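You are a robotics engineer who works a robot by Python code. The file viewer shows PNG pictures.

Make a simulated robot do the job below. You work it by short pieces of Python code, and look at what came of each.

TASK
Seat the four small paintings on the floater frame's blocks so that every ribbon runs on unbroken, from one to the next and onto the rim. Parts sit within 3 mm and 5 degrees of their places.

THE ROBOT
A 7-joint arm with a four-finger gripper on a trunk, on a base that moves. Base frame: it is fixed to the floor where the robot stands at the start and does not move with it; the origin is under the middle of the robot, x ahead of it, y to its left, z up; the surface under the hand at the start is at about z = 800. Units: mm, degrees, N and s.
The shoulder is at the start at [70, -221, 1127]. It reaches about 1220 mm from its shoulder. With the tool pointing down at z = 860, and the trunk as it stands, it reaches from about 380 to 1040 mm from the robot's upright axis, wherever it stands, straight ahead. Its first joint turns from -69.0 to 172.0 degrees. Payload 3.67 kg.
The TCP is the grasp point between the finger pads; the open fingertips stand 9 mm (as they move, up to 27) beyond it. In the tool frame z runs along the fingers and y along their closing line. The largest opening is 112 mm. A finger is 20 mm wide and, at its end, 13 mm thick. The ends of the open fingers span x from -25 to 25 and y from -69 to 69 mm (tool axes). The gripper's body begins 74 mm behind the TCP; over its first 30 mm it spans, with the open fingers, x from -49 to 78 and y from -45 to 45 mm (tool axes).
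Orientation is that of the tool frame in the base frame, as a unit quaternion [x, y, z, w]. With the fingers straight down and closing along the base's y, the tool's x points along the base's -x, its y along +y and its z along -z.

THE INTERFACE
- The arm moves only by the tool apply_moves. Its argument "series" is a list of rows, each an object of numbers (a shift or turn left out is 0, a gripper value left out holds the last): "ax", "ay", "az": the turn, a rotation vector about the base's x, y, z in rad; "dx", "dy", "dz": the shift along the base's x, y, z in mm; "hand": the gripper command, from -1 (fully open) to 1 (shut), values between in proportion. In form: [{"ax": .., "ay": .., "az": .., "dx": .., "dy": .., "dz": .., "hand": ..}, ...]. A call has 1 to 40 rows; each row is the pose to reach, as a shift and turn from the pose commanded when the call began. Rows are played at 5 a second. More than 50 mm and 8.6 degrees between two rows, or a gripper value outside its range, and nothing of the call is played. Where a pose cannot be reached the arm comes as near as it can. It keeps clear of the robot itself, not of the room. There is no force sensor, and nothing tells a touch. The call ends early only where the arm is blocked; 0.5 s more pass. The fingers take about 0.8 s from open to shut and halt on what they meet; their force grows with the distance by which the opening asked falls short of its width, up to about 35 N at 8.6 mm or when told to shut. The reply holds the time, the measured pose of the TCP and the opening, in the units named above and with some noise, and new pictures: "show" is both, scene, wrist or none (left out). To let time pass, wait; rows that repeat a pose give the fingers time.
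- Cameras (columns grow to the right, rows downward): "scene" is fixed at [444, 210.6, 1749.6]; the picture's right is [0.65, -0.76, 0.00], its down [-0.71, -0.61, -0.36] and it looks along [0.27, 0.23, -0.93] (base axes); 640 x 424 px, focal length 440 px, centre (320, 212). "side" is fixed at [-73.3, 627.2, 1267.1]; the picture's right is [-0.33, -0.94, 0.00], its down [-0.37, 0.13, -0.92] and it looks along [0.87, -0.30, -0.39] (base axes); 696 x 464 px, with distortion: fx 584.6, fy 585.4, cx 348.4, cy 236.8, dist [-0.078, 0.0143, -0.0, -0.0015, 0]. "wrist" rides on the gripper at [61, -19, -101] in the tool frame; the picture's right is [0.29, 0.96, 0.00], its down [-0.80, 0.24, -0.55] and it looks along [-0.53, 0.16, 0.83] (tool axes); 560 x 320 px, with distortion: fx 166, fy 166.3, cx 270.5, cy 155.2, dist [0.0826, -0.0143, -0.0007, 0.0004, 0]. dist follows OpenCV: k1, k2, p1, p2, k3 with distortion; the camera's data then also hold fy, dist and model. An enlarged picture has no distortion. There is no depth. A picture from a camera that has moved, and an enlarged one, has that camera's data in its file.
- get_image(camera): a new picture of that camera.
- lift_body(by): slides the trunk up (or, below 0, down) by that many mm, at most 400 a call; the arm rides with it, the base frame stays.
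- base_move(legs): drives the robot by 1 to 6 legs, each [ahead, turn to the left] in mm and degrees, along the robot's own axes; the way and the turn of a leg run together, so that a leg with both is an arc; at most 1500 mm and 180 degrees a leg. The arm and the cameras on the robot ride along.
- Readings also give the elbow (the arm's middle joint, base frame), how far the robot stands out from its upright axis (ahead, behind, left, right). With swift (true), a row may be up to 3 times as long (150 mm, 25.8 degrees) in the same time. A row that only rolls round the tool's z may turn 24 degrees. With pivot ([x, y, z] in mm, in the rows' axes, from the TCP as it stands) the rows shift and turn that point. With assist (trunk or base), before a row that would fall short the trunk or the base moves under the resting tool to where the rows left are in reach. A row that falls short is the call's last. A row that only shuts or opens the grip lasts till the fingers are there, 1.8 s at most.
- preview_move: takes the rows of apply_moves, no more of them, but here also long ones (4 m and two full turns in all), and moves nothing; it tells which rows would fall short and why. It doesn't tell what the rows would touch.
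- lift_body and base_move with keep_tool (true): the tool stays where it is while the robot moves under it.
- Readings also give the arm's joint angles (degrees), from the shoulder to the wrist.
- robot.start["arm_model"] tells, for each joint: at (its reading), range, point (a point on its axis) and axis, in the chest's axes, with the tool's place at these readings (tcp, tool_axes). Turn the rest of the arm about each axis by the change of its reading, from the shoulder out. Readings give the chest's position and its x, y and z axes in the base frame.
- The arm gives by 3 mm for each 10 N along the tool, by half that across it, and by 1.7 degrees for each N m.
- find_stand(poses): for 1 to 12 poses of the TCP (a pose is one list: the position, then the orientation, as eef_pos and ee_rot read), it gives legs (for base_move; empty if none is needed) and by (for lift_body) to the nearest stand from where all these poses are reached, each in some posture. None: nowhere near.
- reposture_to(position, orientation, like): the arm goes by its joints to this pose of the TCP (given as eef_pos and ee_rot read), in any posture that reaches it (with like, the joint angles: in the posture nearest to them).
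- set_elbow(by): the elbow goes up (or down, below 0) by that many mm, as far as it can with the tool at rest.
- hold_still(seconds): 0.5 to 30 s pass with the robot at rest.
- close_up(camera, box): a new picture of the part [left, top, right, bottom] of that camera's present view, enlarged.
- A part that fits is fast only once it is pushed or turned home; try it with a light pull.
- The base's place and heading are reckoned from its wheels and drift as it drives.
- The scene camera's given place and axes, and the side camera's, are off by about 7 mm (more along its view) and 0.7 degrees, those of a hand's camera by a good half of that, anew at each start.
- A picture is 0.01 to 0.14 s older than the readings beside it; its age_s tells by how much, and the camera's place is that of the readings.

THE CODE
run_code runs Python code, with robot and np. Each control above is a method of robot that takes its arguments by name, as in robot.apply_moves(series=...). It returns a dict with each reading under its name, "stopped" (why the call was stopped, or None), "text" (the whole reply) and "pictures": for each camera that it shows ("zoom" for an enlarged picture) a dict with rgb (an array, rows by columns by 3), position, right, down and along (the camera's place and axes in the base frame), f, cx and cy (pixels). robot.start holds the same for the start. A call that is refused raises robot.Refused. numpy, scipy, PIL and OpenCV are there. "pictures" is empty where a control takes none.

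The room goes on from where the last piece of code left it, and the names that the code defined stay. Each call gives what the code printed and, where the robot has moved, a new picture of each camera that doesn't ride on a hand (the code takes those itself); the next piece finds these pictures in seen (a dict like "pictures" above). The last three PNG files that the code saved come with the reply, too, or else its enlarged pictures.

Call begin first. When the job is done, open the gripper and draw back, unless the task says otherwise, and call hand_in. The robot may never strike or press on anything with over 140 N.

Request:
begin()

```text
The code runs in /workdir/runs/start0.
time: 0.0
eef_pos: [644.6, 162.3, 1067.7]
ee_rot: [0.0, 1.0, 0.0, 0.001]
opening: 112.2
joint angles: [121.5, 11.6, 71.8, 98.5, 119.7, 76.1, -101.9]
elbow: [515.8, -291.1, 1389.0]
trunk travel left (down, up): [-575.0, 265.0]
robot x, y, heading: [4.6, 0.5, 0.1]
stands out: [696.0, 280.0, 300.0, 369.0]
chest position: [-1.3, 0.7, 1126.0]
chest axes: [[1.0, 0.0, -0.0002], [0.0, 1.0, 0.0002], [0.0002, -0.0002, 1.0]]
at 0 s; pictures: scene, side
```

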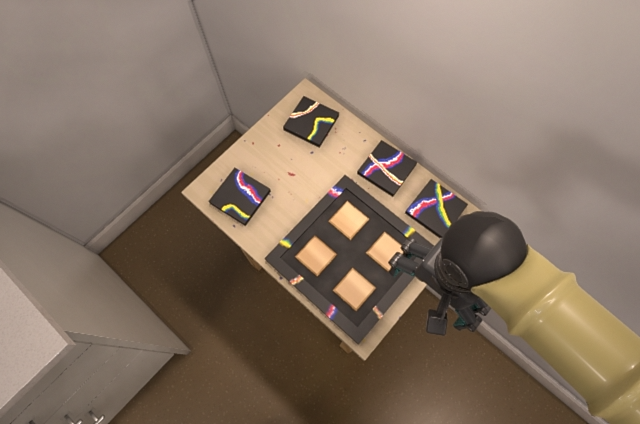

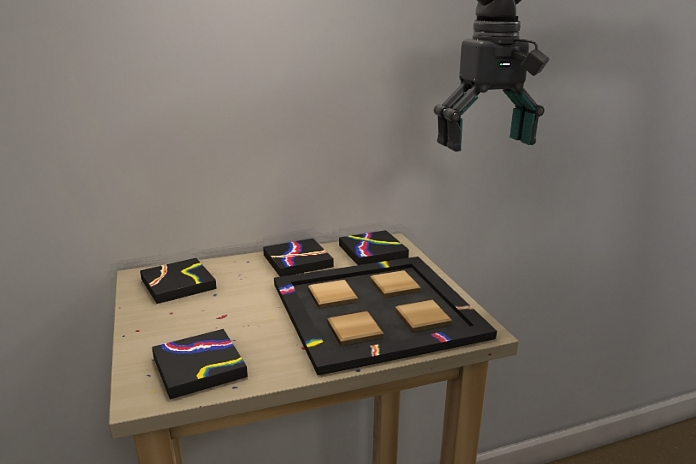

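```python
from PIL import Image
import cv2, json
print({k:(v if k not in('pictures',) else None) for k,v in robot.start.items()})
for k,v in robot.start['pictures'].items():
    print(k,{a:(b if a!='rgb' else b.shape) for a,b in v.items()})
z1=robot.close_up(camera='scene',box=[170,60,490,370])
z2=robot.close_up(camera='side',box=[100,210,530,440])
w=robot.get_image(camera='wrist')
for n,z in (('z1',z1),('z2',z2),('w',w)):
    for k,v in z['pictures'].items():
        print(k,{a:(b if a!='rgb' else b.shape) for a,b in v.items()})
        Image.fromarray(v['rgb']).save(n+'.png')
```

```text
{'stopped': None, 'text': 'time: 0.0\neef_pos: [644.6, 162.3, 1067.7]\nee_rot: [0.0, 1.0, 0.0, 0.001]\nopening: 112.2\njoint angles: [121.5, 11.6, 71.8, 98.5, 119.7, 76.1, -101.9]\nelbow: [515.8, -291.1, 1389.0]\ntrunk travel left (down, up): [-575.0, 265.0]\nrobot x, y, heading: [4.6, 0.5, 0.1]\nstands out: [696.0, 280.0, 300.0, 369.0]\nchest position: [-1.3, 0.7, 1126.0]\nchest axes: [[1.0, 0.0, -0.0002], [0.0, 1.0, 0.0002], [0.0002, -0.0002, 1.0]]', 'time': 0.0, 'eef_pos': [644.6, 162.3, 1067.7], 'ee_rot': [0.0, 1.0, 0.0, 0.001], 'opening': 112.2, 'joint angles': [121.5, 11.6, 71.8, 98.5, 119.7, 76.1, -101.9], 'elbow': [515.8, -291.1, 1389.0], 'trunk travel left (down, up)': [-575.0, 265.0], 'robot x, y, heading': [4.6, 0.5, 0.1], 'stands out': [696.0, 280.0, 300.0, 369.0], 'chest position': [-1.3, 0.7, 1126.0], 'chest axes': [[1.0, 0.0, -0.0002], [0.0, 1.0, 0.0002], [0.0002, -0.0002, 1.0]], 'pictures': None, 'arm_model': {'at': [121.53, 11.63, 71.79, 98.51, 119.68, 76.06, -101.85], 'range': [[-66.0, 170.0], [-23.0, 147.0], [-147.0, 147.0], [2.0, 144.0], [-164.0, 164.0], [-115.0, 115.0], [-172.0, 172.0]], 'point': [[69.8, -136.0, 0.1], [69.8, -221.3, 0.1], [200.0, -252.7, 80.1], [515.8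, -292.1, 260.5], [578.4, -148.4, 241.2], [643.6, 161.7, 162.8], [643.7, 161.7, 107.8]], 'axis': [[0.0, -1.0, 0.0002], [0.5231, -0.0002, -0.8523], [0.8348, -0.2015, 0.5124], [-0.4432, 0.3062, 0.8425], [0.1996, 0.95, -0.2403], [-0.9787, 0.2053, -0.0017], [0.0018, 0.0004, -1.0]], 'slides': [False, False, False, False, False, False, False], 'tcp': [644.0, 161.7, -58.7], 'tool_axes': [[-1.0, -0.0001, -0.0018], [-0.0001, 1.0, 0.0004], [0.0018, 0.0004, -1.0]]}}
scene {'position': array([ 444. ,  210.6, 1749.6]), 'right': array([ 0.654 , -0.7565,  0.    ]), 'down': array([-0.7071, -0.6114, -0.3553]), 'along': array([ 0.2688,  0.2324, -0.9348]), 'f': 440.3, 'cx': 320.0, 'cy': 212.0, 'age_s': 0.027, 'rgb': (424, 640, 3)}
wrist {'position': array([ 583.4,  142.1, 1168.6]), 'right': array([-2.876e-01,  9.578e-01,  3.000e-04]), 'down': array([0.7967, 0.239 , 0.5551]), 'along': array([ 0.5316,  0.1599, -0.8318]), 'f': 166.0, 'cx': 270.5, 'cy': 155.2, 'fy': 166.3, 'dist': array([ 0.0826, -0.0143, -0.0007,  0.0004,  0.    ]), 'model': 'radial', 'age_s': 0.029, 'rgb': (320, 560, 3)}
side {'position': array([ -73.3,  627.2, 1267.1]), 'right': array([-0.3298, -0.944 ,  0.    ]), 'down': array([-0.37  ,  0.1293, -0.92  ]), 'along': array([ 0.8685, -0.3034, -0.3919]), 'f': 584.6, 'cx': 348.4, 'cy': 236.8, 'fy': 585.4, 'dist': array([-0.078 ,  0.0143, -0.    , -0.0015,  0.    ]), 'model': 'radial', 'age_s': 0.047, 'rgb': (464, 696, 3)}
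zoom {'position': array([ 444. ,  210.6, 1749.6]), 'right': array([ 0.654 , -0.7565,  0.    ]), 'down': array([-0.7071, -0.6114, -0.3553]), 'along': array([ 0.2688,  0.2324, -0.9348]), 'f': 602.2, 'cx': 306.3, 'cy': 207.9, 'age_s': 0.027, 'rgb': (424, 640, 3)}
zoom {'position': array([ -73.3,  627.2, 1267.1]), 'right': array([-0.3298, -0.944 ,  0.    ]), 'down': array([-0.37  ,  0.1293, -0.92  ]), 'along': array([ 0.8685, -0.3034, -0.3919]), 'f': 927.3, 'cx': 402.3, 'cy': 86.7, 'age_s': 0.047, 'rgb': (460, 696, 3)}
wrist {'position': array([ 583.4,  142.1, 1168.6]), 'right': array([-2.876e-01,  9.578e-01,  3.000e-04]), 'down': array([0.7967, 0.239 , 0.5551]), 'along': array([ 0.5316,  0.1599, -0.8318]), 'f': 166.0, 'cx': 270.5, 'cy': 155.2, 'fy': 166.3, 'dist': array([ 0.0826, -0.0143, -0.0007,  0.0004,  0.    ]), 'model': 'radial', 'age_s': 0.029, 'rgb': (320, 560, 3)}
at 0 s; pictures: z1.png, z2.png, w.png
```

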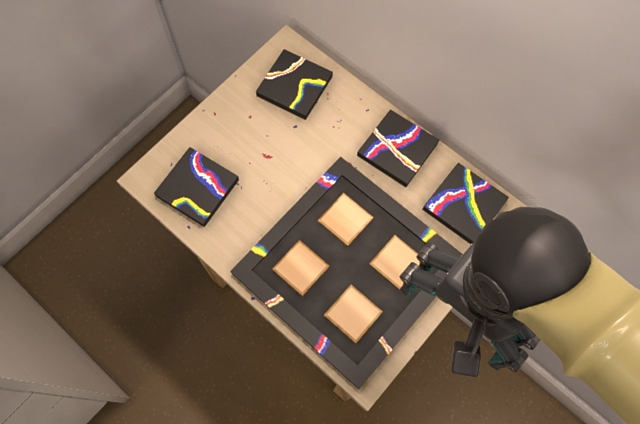

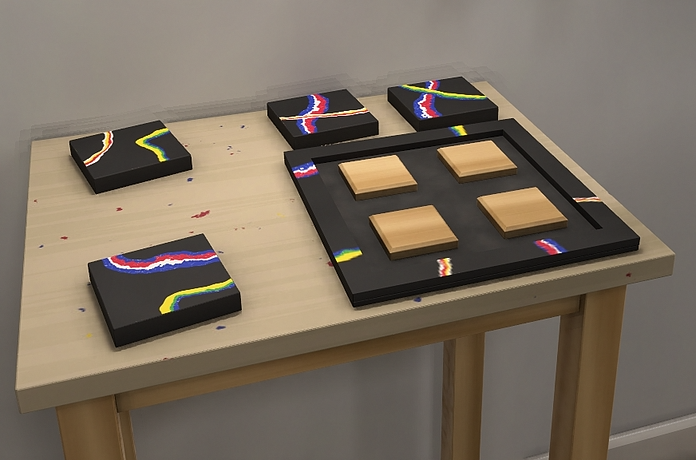

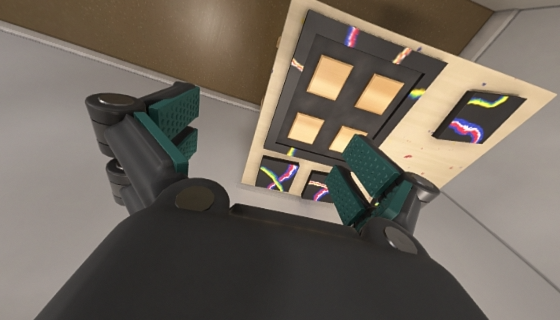

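```python
def ray(cam,uv):
    uv=np.atleast_2d(np.array(uv,float))
    fy=cam.get('fy',cam['f'])
    if 'dist' in cam:
        K=np.array([[cam['f'],0,cam['cx']],[0,fy,cam['cy']],[0,0,1]])
        n=cv2.undistortPointsIter(uv.reshape(-1,1,2),K,np.array(cam['dist'],float),None,None,(cv2.TERM_CRITERIA_COUNT|cv2.TERM_CRITERIA_EPS,50,1e-9)).reshape(-1,2)
    else:
        n=np.c_[(uv[:,0]-cam['cx'])/cam['f'],(uv[:,1]-cam['cy'])/fy]
    return n[:,:1]*cam['right']+n[:,1:]*cam['down']+cam['along']
def bp(cam,uv,z):
    d=ray(cam,uv); t=(z-cam['position'][2])/d[:,2]
    return cam['position']+d*t[:,None]
def proj(cam,P):
    P=np.atleast_2d(P)-cam['position']
    x=P@cam['right'];y=P@cam['down'];z=P@cam['along']
    x=x/z;y=y/z
    if 'dist' in cam:
        k1,k2,p1,p2,k3=cam['dist'];r2=x*x+y*y
        s=1+k1*r2+k2*r2**2+k3*r2**3
        x,y=x*s+2*p1*x*y+p2*(r2+2*x*x),y*s+p1*(r2+2*y*y)+2*p2*x*y
    return np.c_[cam['cx']+cam['f']*x,cam['cy']+cam.get('fy',cam['f'])*y]
def ortho(cam,z,x0,x1,y0,y1,s=2):
    # image: up=+x, left=+y
    xs=x1-(np.arange(int((x1-x0)*s))+.5)/s; ys=y1-(np.arange(int((y1-y0)*s))+.5)/s
    X,Y=np.meshgrid(xs,ys,indexing='ij')
    uv=proj(cam,np.c_[X.ravel(),Y.ravel(),np.full(X.size,z)]).reshape(X.shape+(2,)).astype(np.float32)
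    return cv2.remap(cam['rgb'],uv[...,0],uv[...,1],cv2.INTER_CUBIC)
def cu(cam,box):
    return robot.close_up(camera=cam,box=[float(b) for b in box])['pictures']['zoom']
def save(a,n,s=1):
    if isinstance(a,dict): a=a['rgb']
    im=Image.fromarray(a)
    if s!=1: im=im.resize((int(im.width*s),int(im.height*s)),Image.BICUBIC)
    im.save(n+'.png')
S0=robot.start['pictures']['scene'];D0=robot.start['pictures']['side']
a=cu('side',[265,240,505,390]); save(a,'a',1.5)
b=cu('side',[140,310,270,405]); save(b,'b',1.5)
save(ortho(z1['pictures']['zoom'],820,500,1000,100,750,1.6),'o')
```

```text
at 0 s; pictures: a.png, b.png, o.png
```

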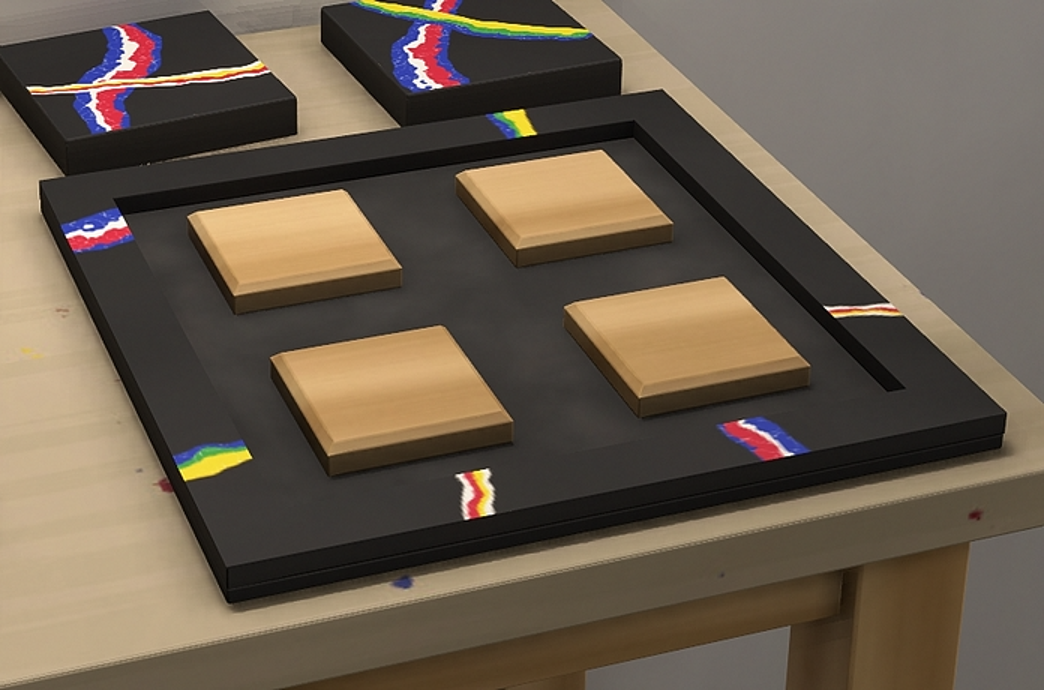

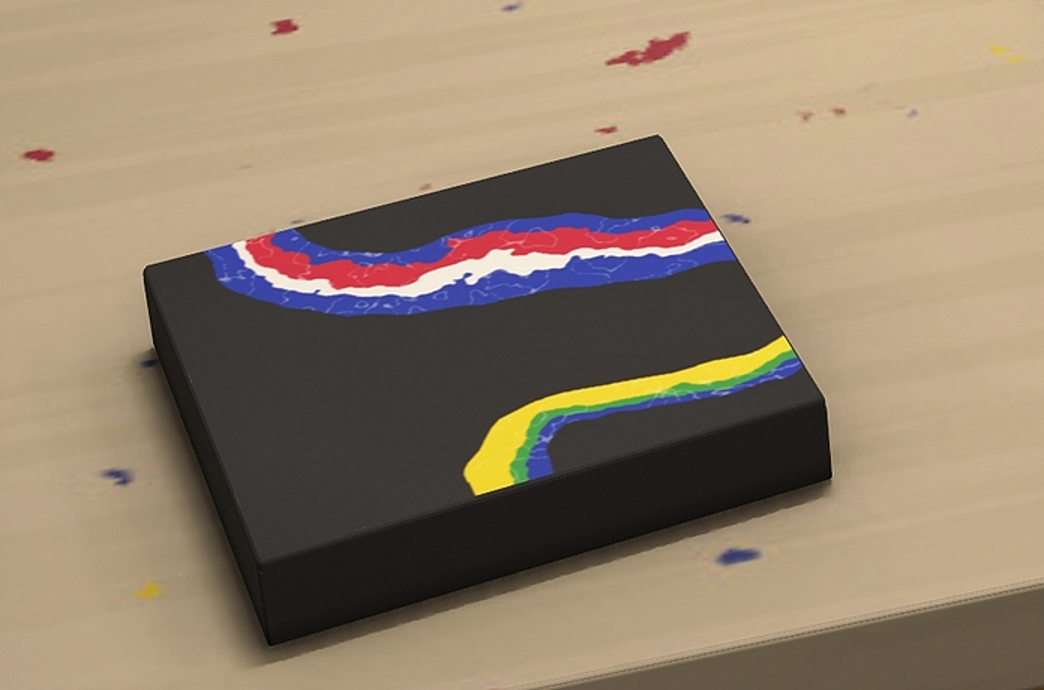

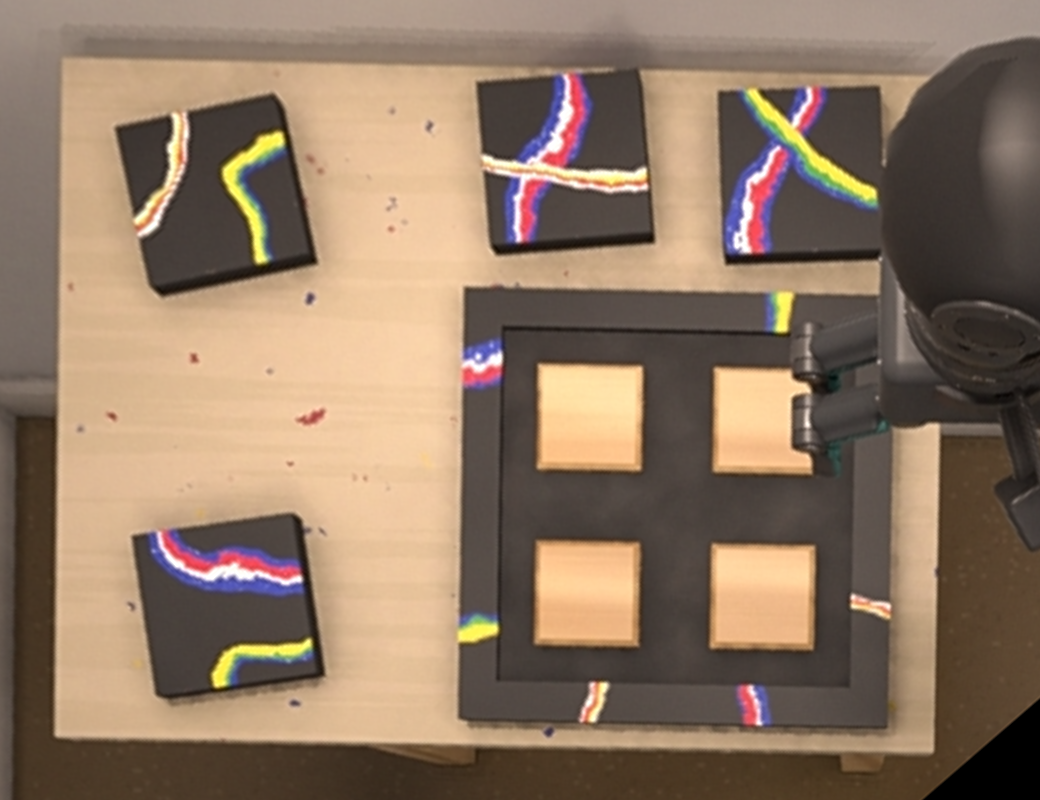

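```python
from scipy.spatial.transform import Rotation as R
state={}
def upd(r):
    state['p']=np.array(r['eef_pos']);state['q']=np.array(r['ee_rot']);state['r']=r
    return r
def rows_lin(d,rv=(0,0,0),step=30,astep=7,hand=None):
    d=np.array(d,float);rv=np.array(rv,float)
    n=max(1,int(np.ceil(max(np.linalg.norm(d)/step,np.degrees(np.linalg.norm(rv))/astep))))
    out=[]
    for i in range(1,n+1):
        t=i/n
        row=dict(dx=d[0]*t,dy=d[1]*t,dz=d[2]*t,ax=rv[0]*t,ay=rv[1]*t,az=rv[2]*t)
        row={k:float(v) for k,v in row.items()}
        if hand is not None: row['hand']=float(hand)
        out.append(row)
    return out
rows=rows_lin([-80,-170,0])
print(robot.preview_move(series=rows)['text'])
r=upd(robot.apply_moves(series=rows));print(r['text'])
```

```text
every row is in reach
time: 1.9
eef_pos: [563.2, -12.1, 1068.2]
ee_rot: [0.001, 1.0, 0.003, 0.003]
opening: 112.2
joint angles: [126.6, 32.0, 69.7, 120.8, 117.0, 75.7, -100.2]
elbow: [446.8, -467.6, 1390.5]
joints allow a turn about the tool's z of: [310.0, -80.0]
trunk travel left (down, up): [-575.0, 265.0]
robot x, y, heading: [4.6, 0.5, 0.1]
stands out: [613.0, 280.0, 300.0, 556.0]
chest position: [-1.2, 0.5, 1126.0]
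chest axes: [[1.0, 0.0002, -0.0003], [-0.0002, 1.0, 0.0004], [0.0003, -0.0004, 1.0]]
at 2 s; pictures: scene, side
```

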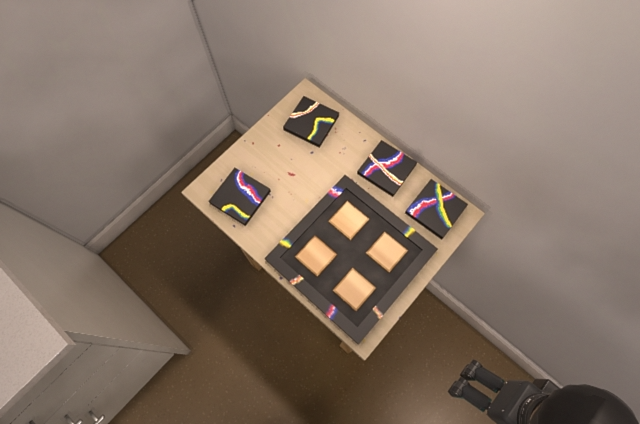

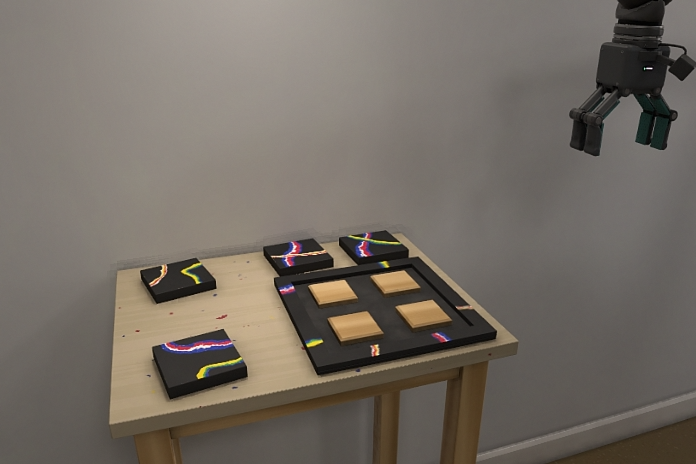

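```python
r=upd(robot.hold_still(seconds=1));print(r['eef_pos'],r['ee_rot'])
S=seen['scene']
def cu_at(cam,base,P,half):
    u,v=proj(base,np.array(P,float))[0]
    h,w=base['rgb'].shape[:2]
    return cu(cam,[u-half*w/h,v-half,u+half*w/h,v+half])
Pn={'A':(880,615,820),'B':(900,395,820),'C':(893,245,820),'D':(620,610,820)}
Zs={k:cu_at('scene',S0,v,38) for k,v in Pn.items()}
Zf=cu_at('scene',S0,(683,328,820),90)
ims=[ortho(Zs[k],820,v[0]-75,v[0]+75,v[1]-75,v[1]+75,4) for k,v in Pn.items()]
save(np.vstack([np.hstack(ims[:2]),np.hstack(ims[2:])]),'a')
save(ortho(Zf,820,533,833,178,478,4),'b')
```

```text
[563.1, -11.6, 1068.1] [0.001, 1.0, 0.002, 0.002]
at 3 s; pictures: scene, side, a.png, b.png
```

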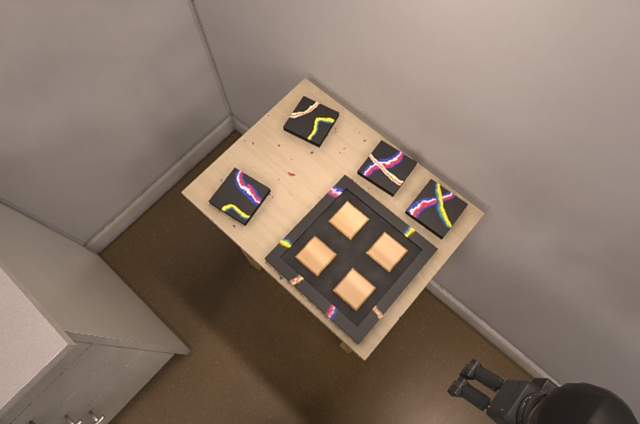

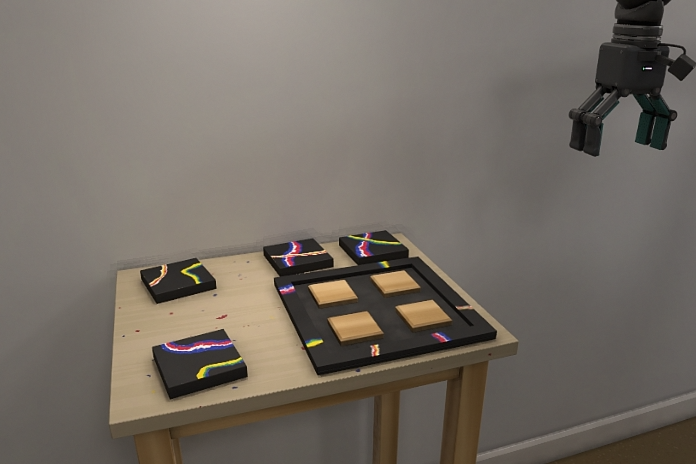

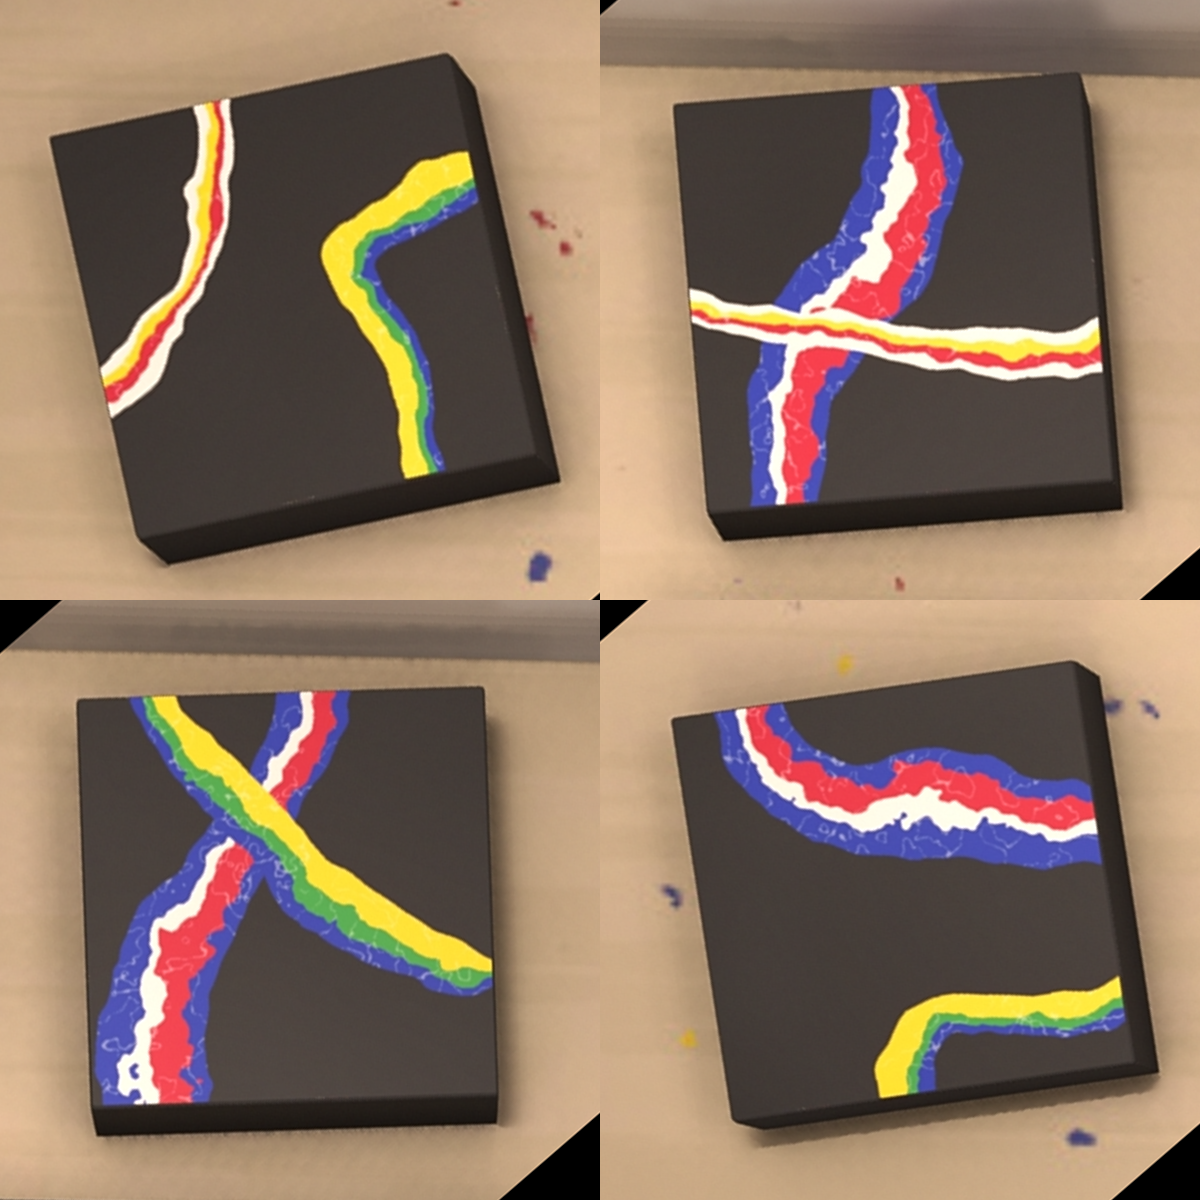

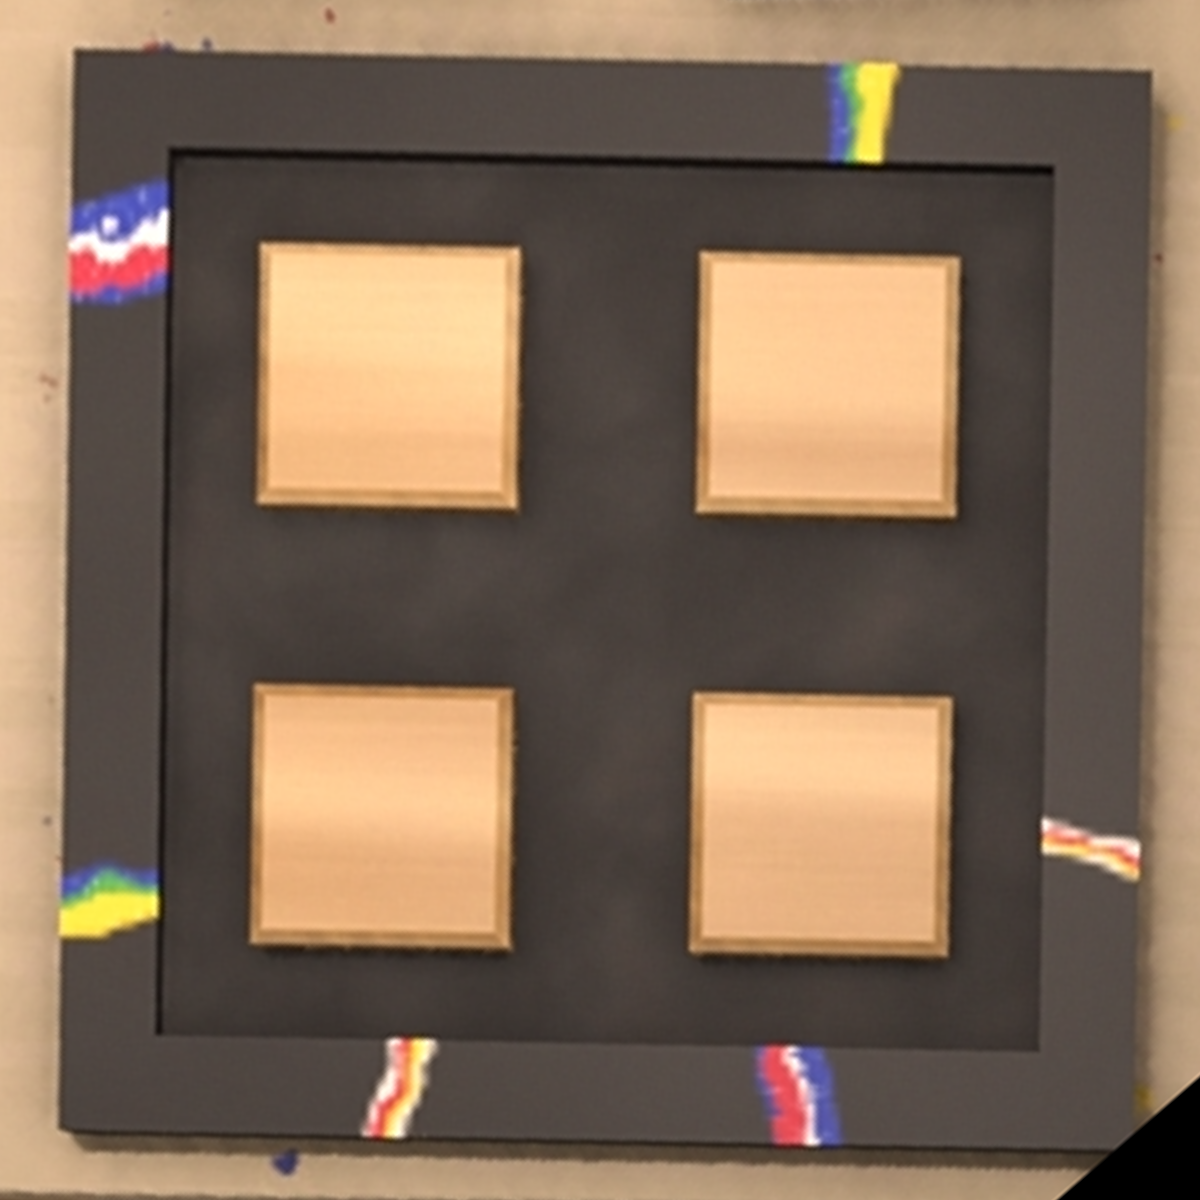

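```python
print('cabinet floor',bp(S0,[(188,353),(90,424),(85,255)],0).round())
print('wall floor',bp(S0,[(236,130),(90,252),(430,290),(540,378)],0).round())
print('table',bp(S0,[(305,78),(181,191),(364,361),(485,212)],800).round())
def quat(yaw):
    return (R.from_euler('z',yaw,degrees=True)*R.from_quat([0,1,0,0])).as_quat()
def pose(x,y,z,yaw): return [float(v) for v in [x,y,z,*quat(yaw)]]
poses=[pose(880,615,825,12),pose(901,395,825,4),pose(893,252,825,2),pose(625,606,825,8),
       pose(738,381,830,-91),pose(736,271,830,179),pose(628,383,830,179),pose(626,273,830,179),pose(880,615,950,12),pose(893,252,950,2)]
print(robot.find_stand(poses=poses)['text'])
for p in poses: print(p[:3],robot.find_stand(poses=[p])['text'])
```

```text
cabinet floor [[ 188.  650.    0.]
 [-210.  738.    0.]
 [ 175. 1251.    0.]]
wall floor [[ 999. 1199.    0.]
 [ 196. 1245.    0.]
 [ 982.   97.    0.]
 [ 983. -405.    0.]]
table [[974. 721. 800.]
 [543. 728. 800.]
 [529. 166. 800.]
 [966. 159. 800.]]
legs: [[0.0, 53.1], [375.0, 0.0], [0.0, -53.1]]
by: 0.0
[880.0, 615.0, 825.0] legs: [[0.0, 53.1], [375.0, 0.0], [0.0, -53.1]]
by: 0.0
[901.0, 395.0, 825.0] legs: [[0.0, 33.7], [270.4, 0.0], [0.0, -33.7]]
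by: 0.0
[893.0, 252.0, 825.0] legs: [[0.0, 26.6], [167.7, 0.0], [0.0, -26.6]]
by: 0.0
[625.0, 606.0, 825.0] legs: [[0.0, 45.0], [212.1, 0.0], [0.0, -45.0]]
by: 0.0
[738.0, 381.0, 830.0] legs: [[0.0, 45.0], [106.1, 0.0], [0.0, -45.0]]
by: 0.0
[736.0, 271.0, 830.0] legs: [[0.0, -90.0], [-75.0, 0.0], [0.0, 90.0]]
by: 0.0
[628.0, 383.0, 830.0] legs: [[75.0, 0.0]]
by: 0.0
[626.0, 273.0, 830.0] legs: []
by: 0.0
[880.0, 615.0, 950.0] legs: [[0.0, 53.1], [375.0, 0.0], [0.0, -53.1]]
by: 0.0
[893.0, 252.0, 950.0] legs: [[0.0, 26.6], [167.7, 0.0], [0.0, -26.6]]
by: 0.0
at 3 s; pictures: scene, side
```

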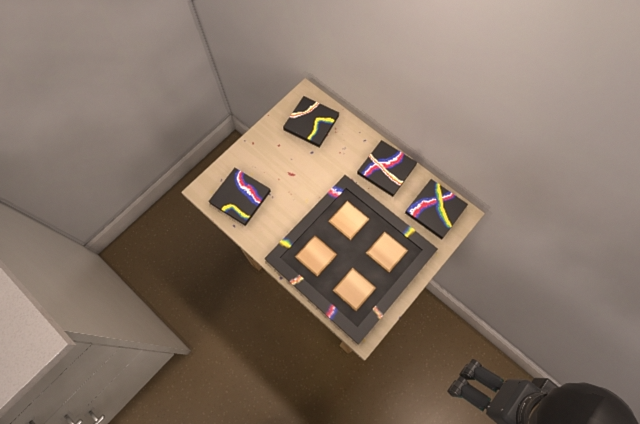

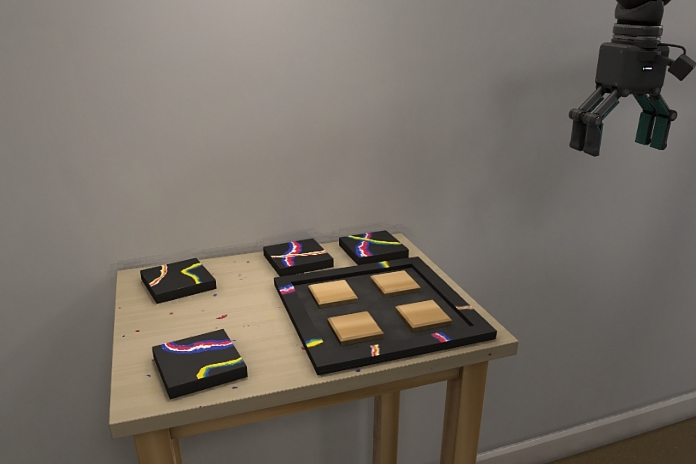

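```python
import time, pickle
t=time.time()
MS=[];MD=[]
for u in (175,275,375):
    for v in (70,135,200,265):
        MS.append(cu('scene',[u,v,u+128,v+85]) if v<265 else cu('scene',[u,v,u+150,v+100]))
for u in (100,205,310,405):
    for v in (222,285,345):
        MD.append(cu('side',[u,v,u+135,v+90]))
print(time.time()-t, MS[0]['f'],MD[0]['f'])
def mosaic(cams,z,x0,x1,y0,y1,s):
    xs=x1-(np.arange(int((x1-x0)*s))+.5)/s; ys=y1-(np.arange(int((y1-y0)*s))+.5)/s
    X,Y=np.meshgrid(xs,ys,indexing='ij');P=np.c_[X.ravel(),Y.ravel(),np.full(X.size,z)]
    out=np.zeros(X.shape+(3,),np.uint8);best=np.zeros(X.shape)
    for c in cams:
        uv=proj(c,P).reshape(X.shape+(2,)).astype(np.float32);h,w=c['rgb'].shape[:2]
        m=np.minimum(np.minimum(uv[...,0],w-1-uv[...,0]),np.minimum(uv[...,1],h-1-uv[...,1]))
        im=cv2.remap(c['rgb'],uv[...,0],uv[...,1],cv2.INTER_CUBIC)
        k=m>best;out[k]=im[k];best[k]=m[k]
    return out
save(mosaic(MS,800,510,1000,140,750,2),'a');save(mosaic(MD,800,510,1000,140,750,2),'b')
```

```text
12.800787210464478 2196.2 2947.0
at 3 s; pictures: a.png, b.png
```

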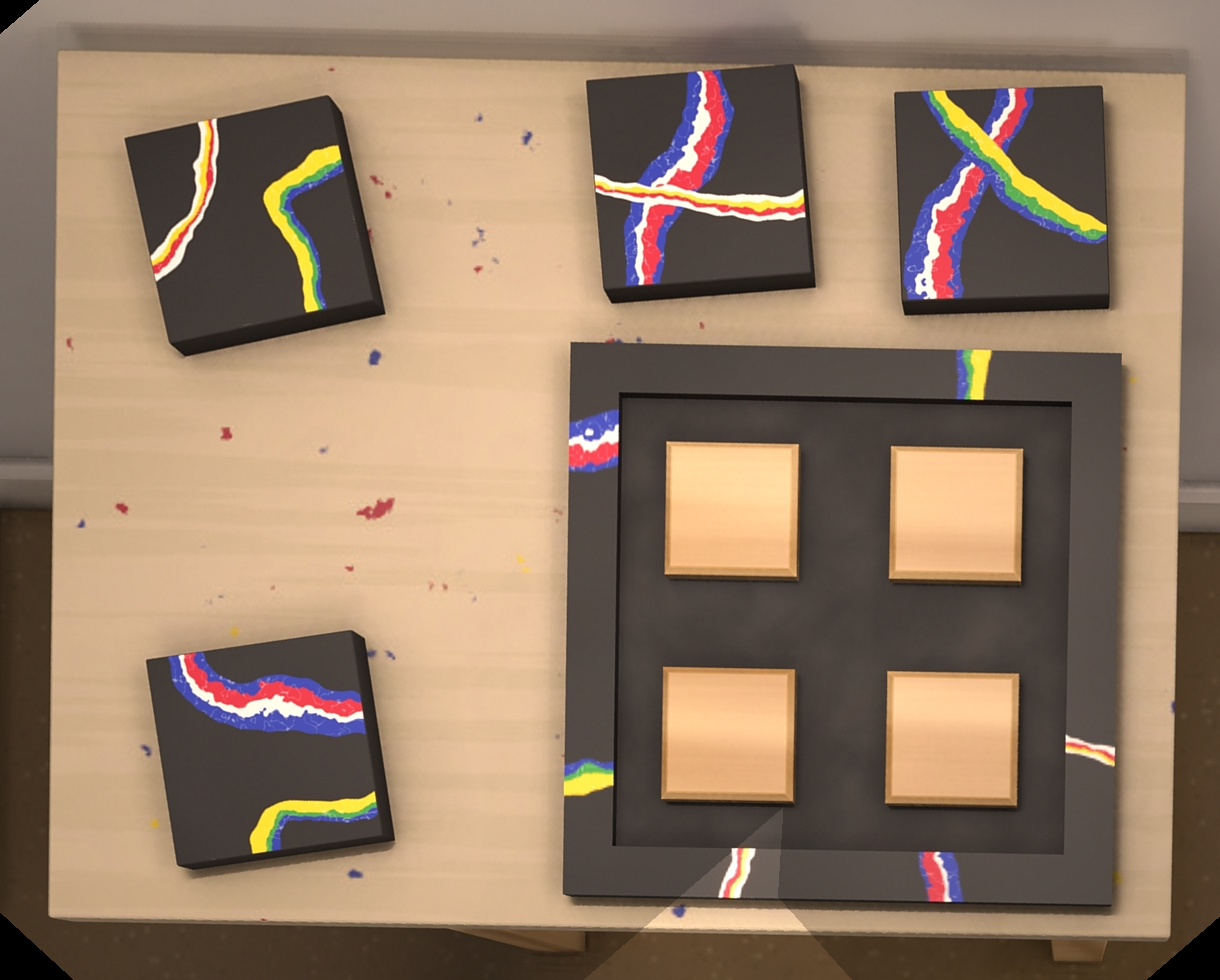

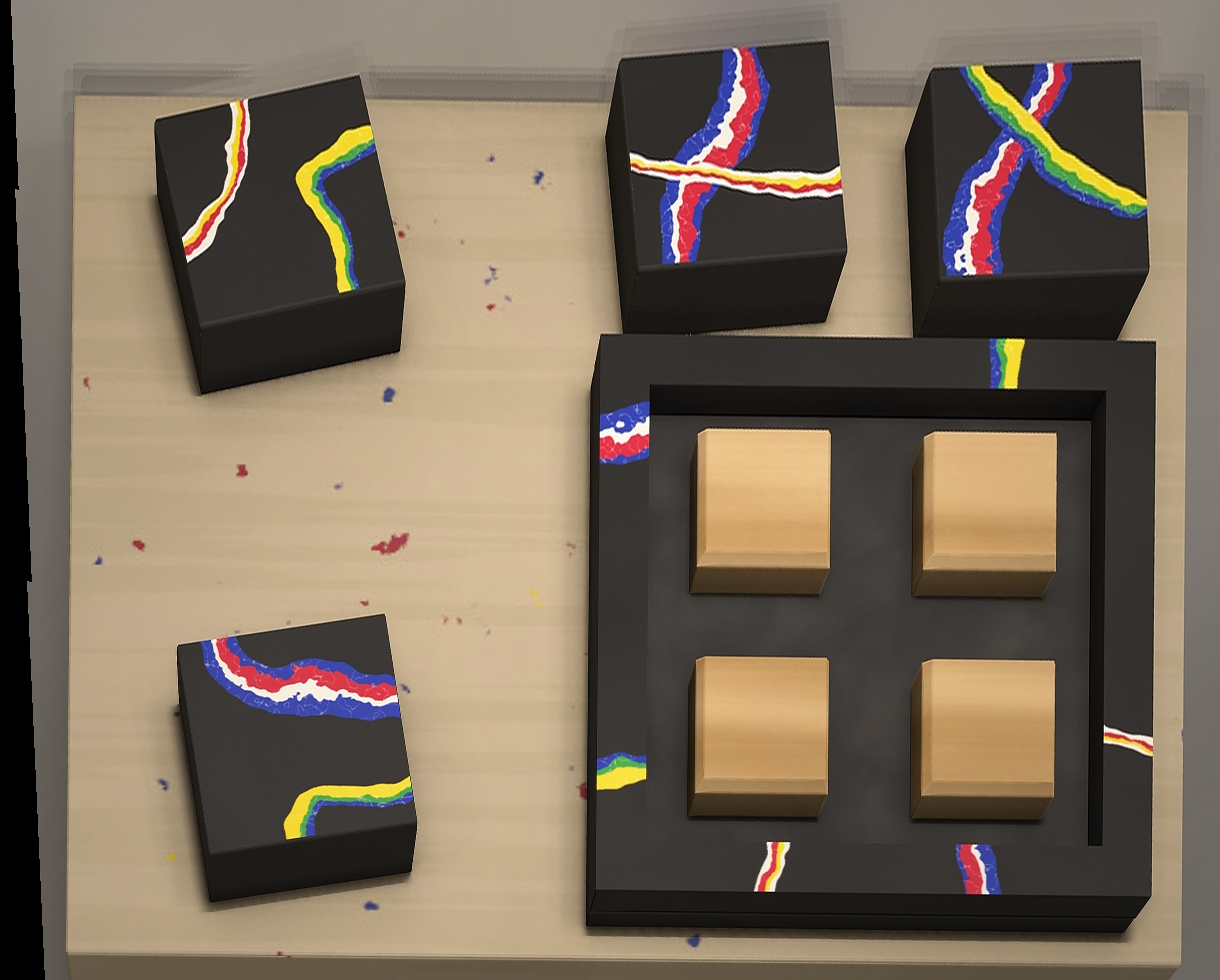

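```python
r=upd(robot.base_move(legs=[[0,35],[140,0]]));print(r['text'])
for p in poses: print(p[:3],robot.find_stand(poses=[p])['text'].replace('\n',' '))
```

```text
time: 6.2
eef_pos: [575.2, 406.7, 1065.8]
ee_rot: [-0.311, 0.95, 0.001, -0.001]
opening: 112.2
joint angles: [126.5, 31.9, 69.7, 120.6, 117.1, 75.8, -100.3]
elbow: [749.8, -30.4, 1390.6]
trunk travel left (down, up): [-575.0, 265.0]
robot x, y, heading: [114.7, 83.1, 36.5]
stands out: [616.0, 280.0, 300.0, 555.0]
chest position: [115.2, 81.5, 1126.7]
chest axes: [[0.8064, 0.5913, -0.0016], [-0.5913, 0.8064, 0.0006], [0.0016, 0.0004, 1.0]]
[880.0, 615.0, 825.0] legs: [[0.0, 45.0], [106.1, 0.0], [0.0, -45.0]] by: 0.0
[901.0, 395.0, 825.0] legs: [] by: 0.0
[893.0, 252.0, 825.0] legs: [] by: 0.0
[625.0, 606.0, 825.0] legs: [] by: 0.0
[738.0, 381.0, 830.0] legs: [] by: 0.0
[736.0, 271.0, 830.0] legs: [] by: 0.0
[628.0, 383.0, 830.0] legs: [] by: 0.0
[626.0, 273.0, 830.0] legs: [] by: 0.0
[880.0, 615.0, 950.0] legs: [[0.0, 45.0], [106.1, 0.0], [0.0, -45.0]] by: 0.0
[893.0, 252.0, 950.0] legs: [] by: 0.0
at 6 s; pictures: scene, side
```

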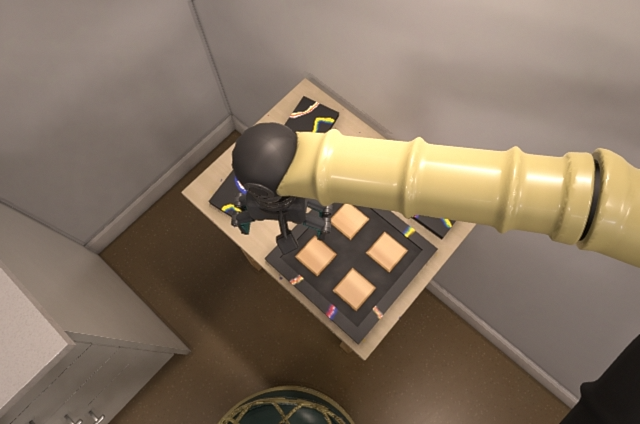

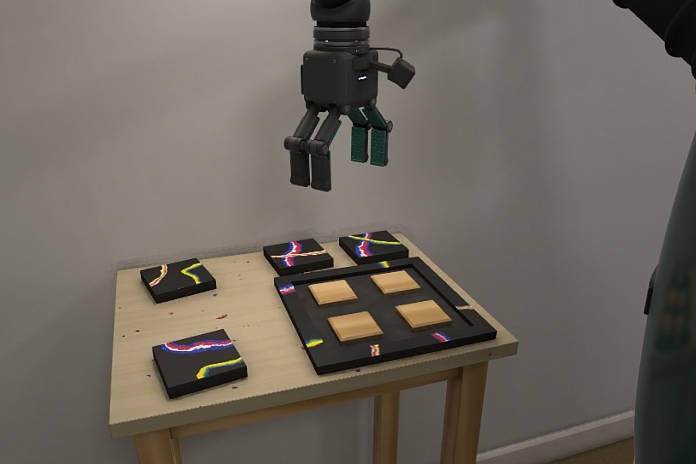

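```python
def yaw_of(q):
    M=(R.from_quat(q)*R.from_quat([0,1,0,0]).inv())
    return M.as_euler('ZYX',degrees=True)
def prev(x,y,z,dyaw):
    d=np.array([x,y,z])-state['p']
    return robot.preview_move(series=[dict(dx=float(d[0]),dy=float(d[1]),dz=0.,az=float(np.radians(dyaw))),dict(dx=float(d[0]),dy=float(d[1]),dz=float(d[2]),az=float(np.radians(dyaw)))])['text']
print(yaw_of(state['q']))
print(prev(880,615,825,-24))
print(prev(900,635,825,-24))
print(prev(901,395,825,-32))
print(prev(893,252,825,-34))
for p in [(736,271),(628,383),(626,273)]:
    print(p,prev(*p,830,143));print(prev(*p,830,-217))
print(prev(738,381,830,-127))
```

```text
[36.25371751  0.07328097  0.14461259]
every row is in reach
every row is in reach
every row is in reach
every row is in reach
(736, 271) would fall short: row 1, 2 (row 1: joint 6, 7 at its end (1 is at the shoulder); short by 102.0 mm and 70.0 degrees; another posture of the arm reaches the last pose; with assist the robot looks for a place from which the rows are in reach)
every row is in reach
(628, 383) would fall short: row 1, 2 (row 1: joint 6, 7 at its end (1 is at the shoulder); short by 25.0 mm and 63.0 degrees; another posture of the arm reaches the last pose; with assist the robot looks for a place from which the rows are in reach)
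every row is in reach
(626, 273) would fall short: row 1, 2 (row 1: joint 6, 7 at its end (1 is at the shoulder); short by 62.0 mm and 62.0 degrees; another posture of the arm reaches the last pose; with assist the robot looks for a place from which the rows are in reach)
every row is in reach
every row is in reach
at 6 s; pictures: scene, side
```

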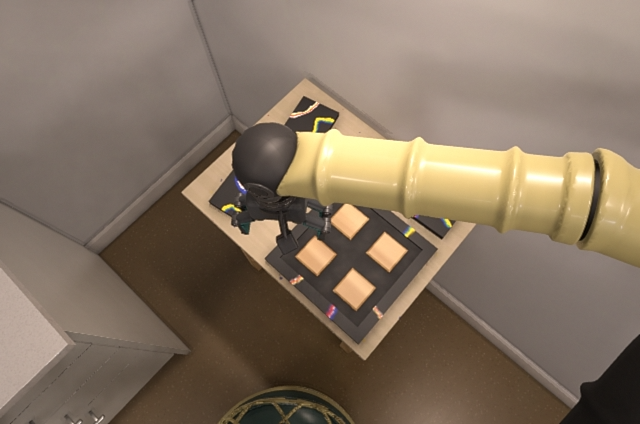

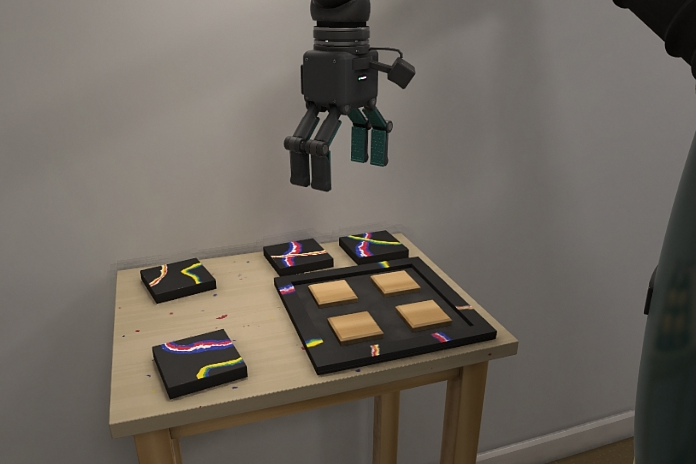

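```python
Q0=R.from_quat([0,1,0,0])
state['yaw']=36.25
def cur_yaw():
    y=yaw_of(state['q'])[0]
    y+=360*np.round((state['yaw']-y)/360)
    return y
def move(p,yaw=None,step=25,astep=7,hand=None,pad=0):
    p=np.array(p,float)
    y0=cur_yaw()
    if yaw is None: yaw=state['yaw']
    d=p-state['p']
    Rt=R.from_euler('z',yaw,degrees=True)*Q0
    Rc=R.from_quat(state['q'])
    dy=yaw-y0
    res=(R.from_euler('z',dy,degrees=True).inv()*Rt*Rc.inv()).as_rotvec()
    n=max(1,int(np.ceil(max(np.linalg.norm(d)/step,abs(dy)/astep))))
    assert n+pad<=40
    rows=[]
    for i in range(1,n+1):
        t=i/n
        rv=(R.from_euler('z',dy*t,degrees=True)*R.from_rotvec(res*t)).as_rotvec()
        row=dict(dx=d[0]*t,dy=d[1]*t,dz=d[2]*t,ax=rv[0],ay=rv[1],az=rv[2])
        if hand is not None: row['hand']=hand
        rows.append({k:float(v) for k,v in row.items()})
    rows+= [rows[-1]]*pad
    r=upd(robot.apply_moves(series=rows)); state['yaw']=yaw
    if r['stopped']: print('STOPPED',r['text']); raise RuntimeError('stopped')
    return r
def rep(tag=''):
    r=state['r'];e=yaw_of(state['q'])
    print(tag,'p',state['p'],'yaw %.2f tilt %.2f %.2f'%(cur_yaw(),e[1],e[2]),'open',r['opening'],'elbow',r['elbow'],'j',r['joint angles'])
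def goto(p,yaw=None,tol=0.6,nfix=2,**k):
    move(p,yaw,**k)
    for i in range(nfix):
        e=yaw_of(state['q'])
        if np.linalg.norm(state['p']-np.array(p))<tol and abs(cur_yaw()-state['yaw'])<0.3 and max(abs(e[1]),abs(e[2]))<0.3: break
        move(p,pad=1)
    rep()
views=[]
def grab():
    r=upd(robot.hold_still(seconds=0.5))
    g=robot.get_image(camera='wrist');W=g['pictures']['wrist']
    tiles=[cu('wrist',[u,v,u+210,v+120]) for u in (40,175,310) for v in (0,100)]
    u,v=proj(D0,state['p']+[0,0,30])[0]
    sd=cu('side',[max(0,u-105),max(0,v-70),max(0,u-105)+210,max(0,v-70)+140])
    V=dict(W=W,tiles=tiles,side=sd,p=state['p'].copy(),q=state['q'].copy(),g={k:g.get(k) for k in('eef_pos','ee_rot','opening')},yaw=state['yaw'])
    views.append(V);return V
move((640,480,1000),0);rep()
for p,y in [((640,500,960),0),((770,560,960),0),((790,350,960),0),((620,330,960),0)]:
    goto(p,y);grab()
save(np.vstack([np.hstack([v['W']['rgb'] for v in views[i:i+2]]) for i in (0,2)]),'a')
save(np.vstack([np.hstack([views[0]['tiles'][i]['rgb'] for i in ii]) for ii in ((0,2,4),(1,3,5))]),'b')
save(views[-1]['side'],'c')
print(views[0]['g'],[t['f'] for t in views[0]['tiles']],[t['along'] for t in views[0]['tiles']])
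```

```text
p [ 639.6  481.1 1001.1] yaw 0.00 tilt 0.11 0.00 open 112.2 elbow [747.3, 37.0, 1373.4] j [122.7, 24.9, 61.6, 108.8, 115.3, 69.8, -72.0]
 p [640.3 500.2 960.3] yaw 0.00 tilt -0.23 0.00 open 112.2 elbow [751.8, 64.5, 1354.5] j [119.7, 22.3, 60.3, 107.0, 112.8, 67.2, -71.1]
 p [768.7 558.2 961. ] yaw -0.46 tilt 0.00 0.57 open 112.2 elbow [761.8, 95.9, 1308.3] j [113.9, 20.6, 60.9, 87.3, 114.4, 71.9, -86.2]
 p [790.4 348.8 960.5] yaw 0.00 tilt -0.11 -0.34 open 112.2 elbow [779.5, -107.4, 1327.6] j [122.3, 41.9, 54.3, 109.2, 108.9, 71.5, -87.2]
 p [620.4 330.4 958.4] yaw 0.11 tilt 0.00 -0.34 open 112.2 elbow [763.8, -92.2, 1364.5] j [126.3, 38.7, 55.8, 127.9, 107.6, 66.8, -66.9]
{'eef_pos': None, 'ee_rot': None, 'opening': None} [461.2, 446.3, 457.3, 445.7, 461.2, 447.4] [array([ 0.5314,  0.1621, -0.8315]), array([ 0.5314,  0.1621, -0.8315]), array([ 0.5314,  0.1621, -0.8315]), array([ 0.5314,  0.1621, -0.8315]), array([ 0.5314,  0.1621, -0.8315]), array([ 0.5314,  0.1621, -0.8315])]
at 21 s; pictures: scene, side, a.png, b.png, c.png
```

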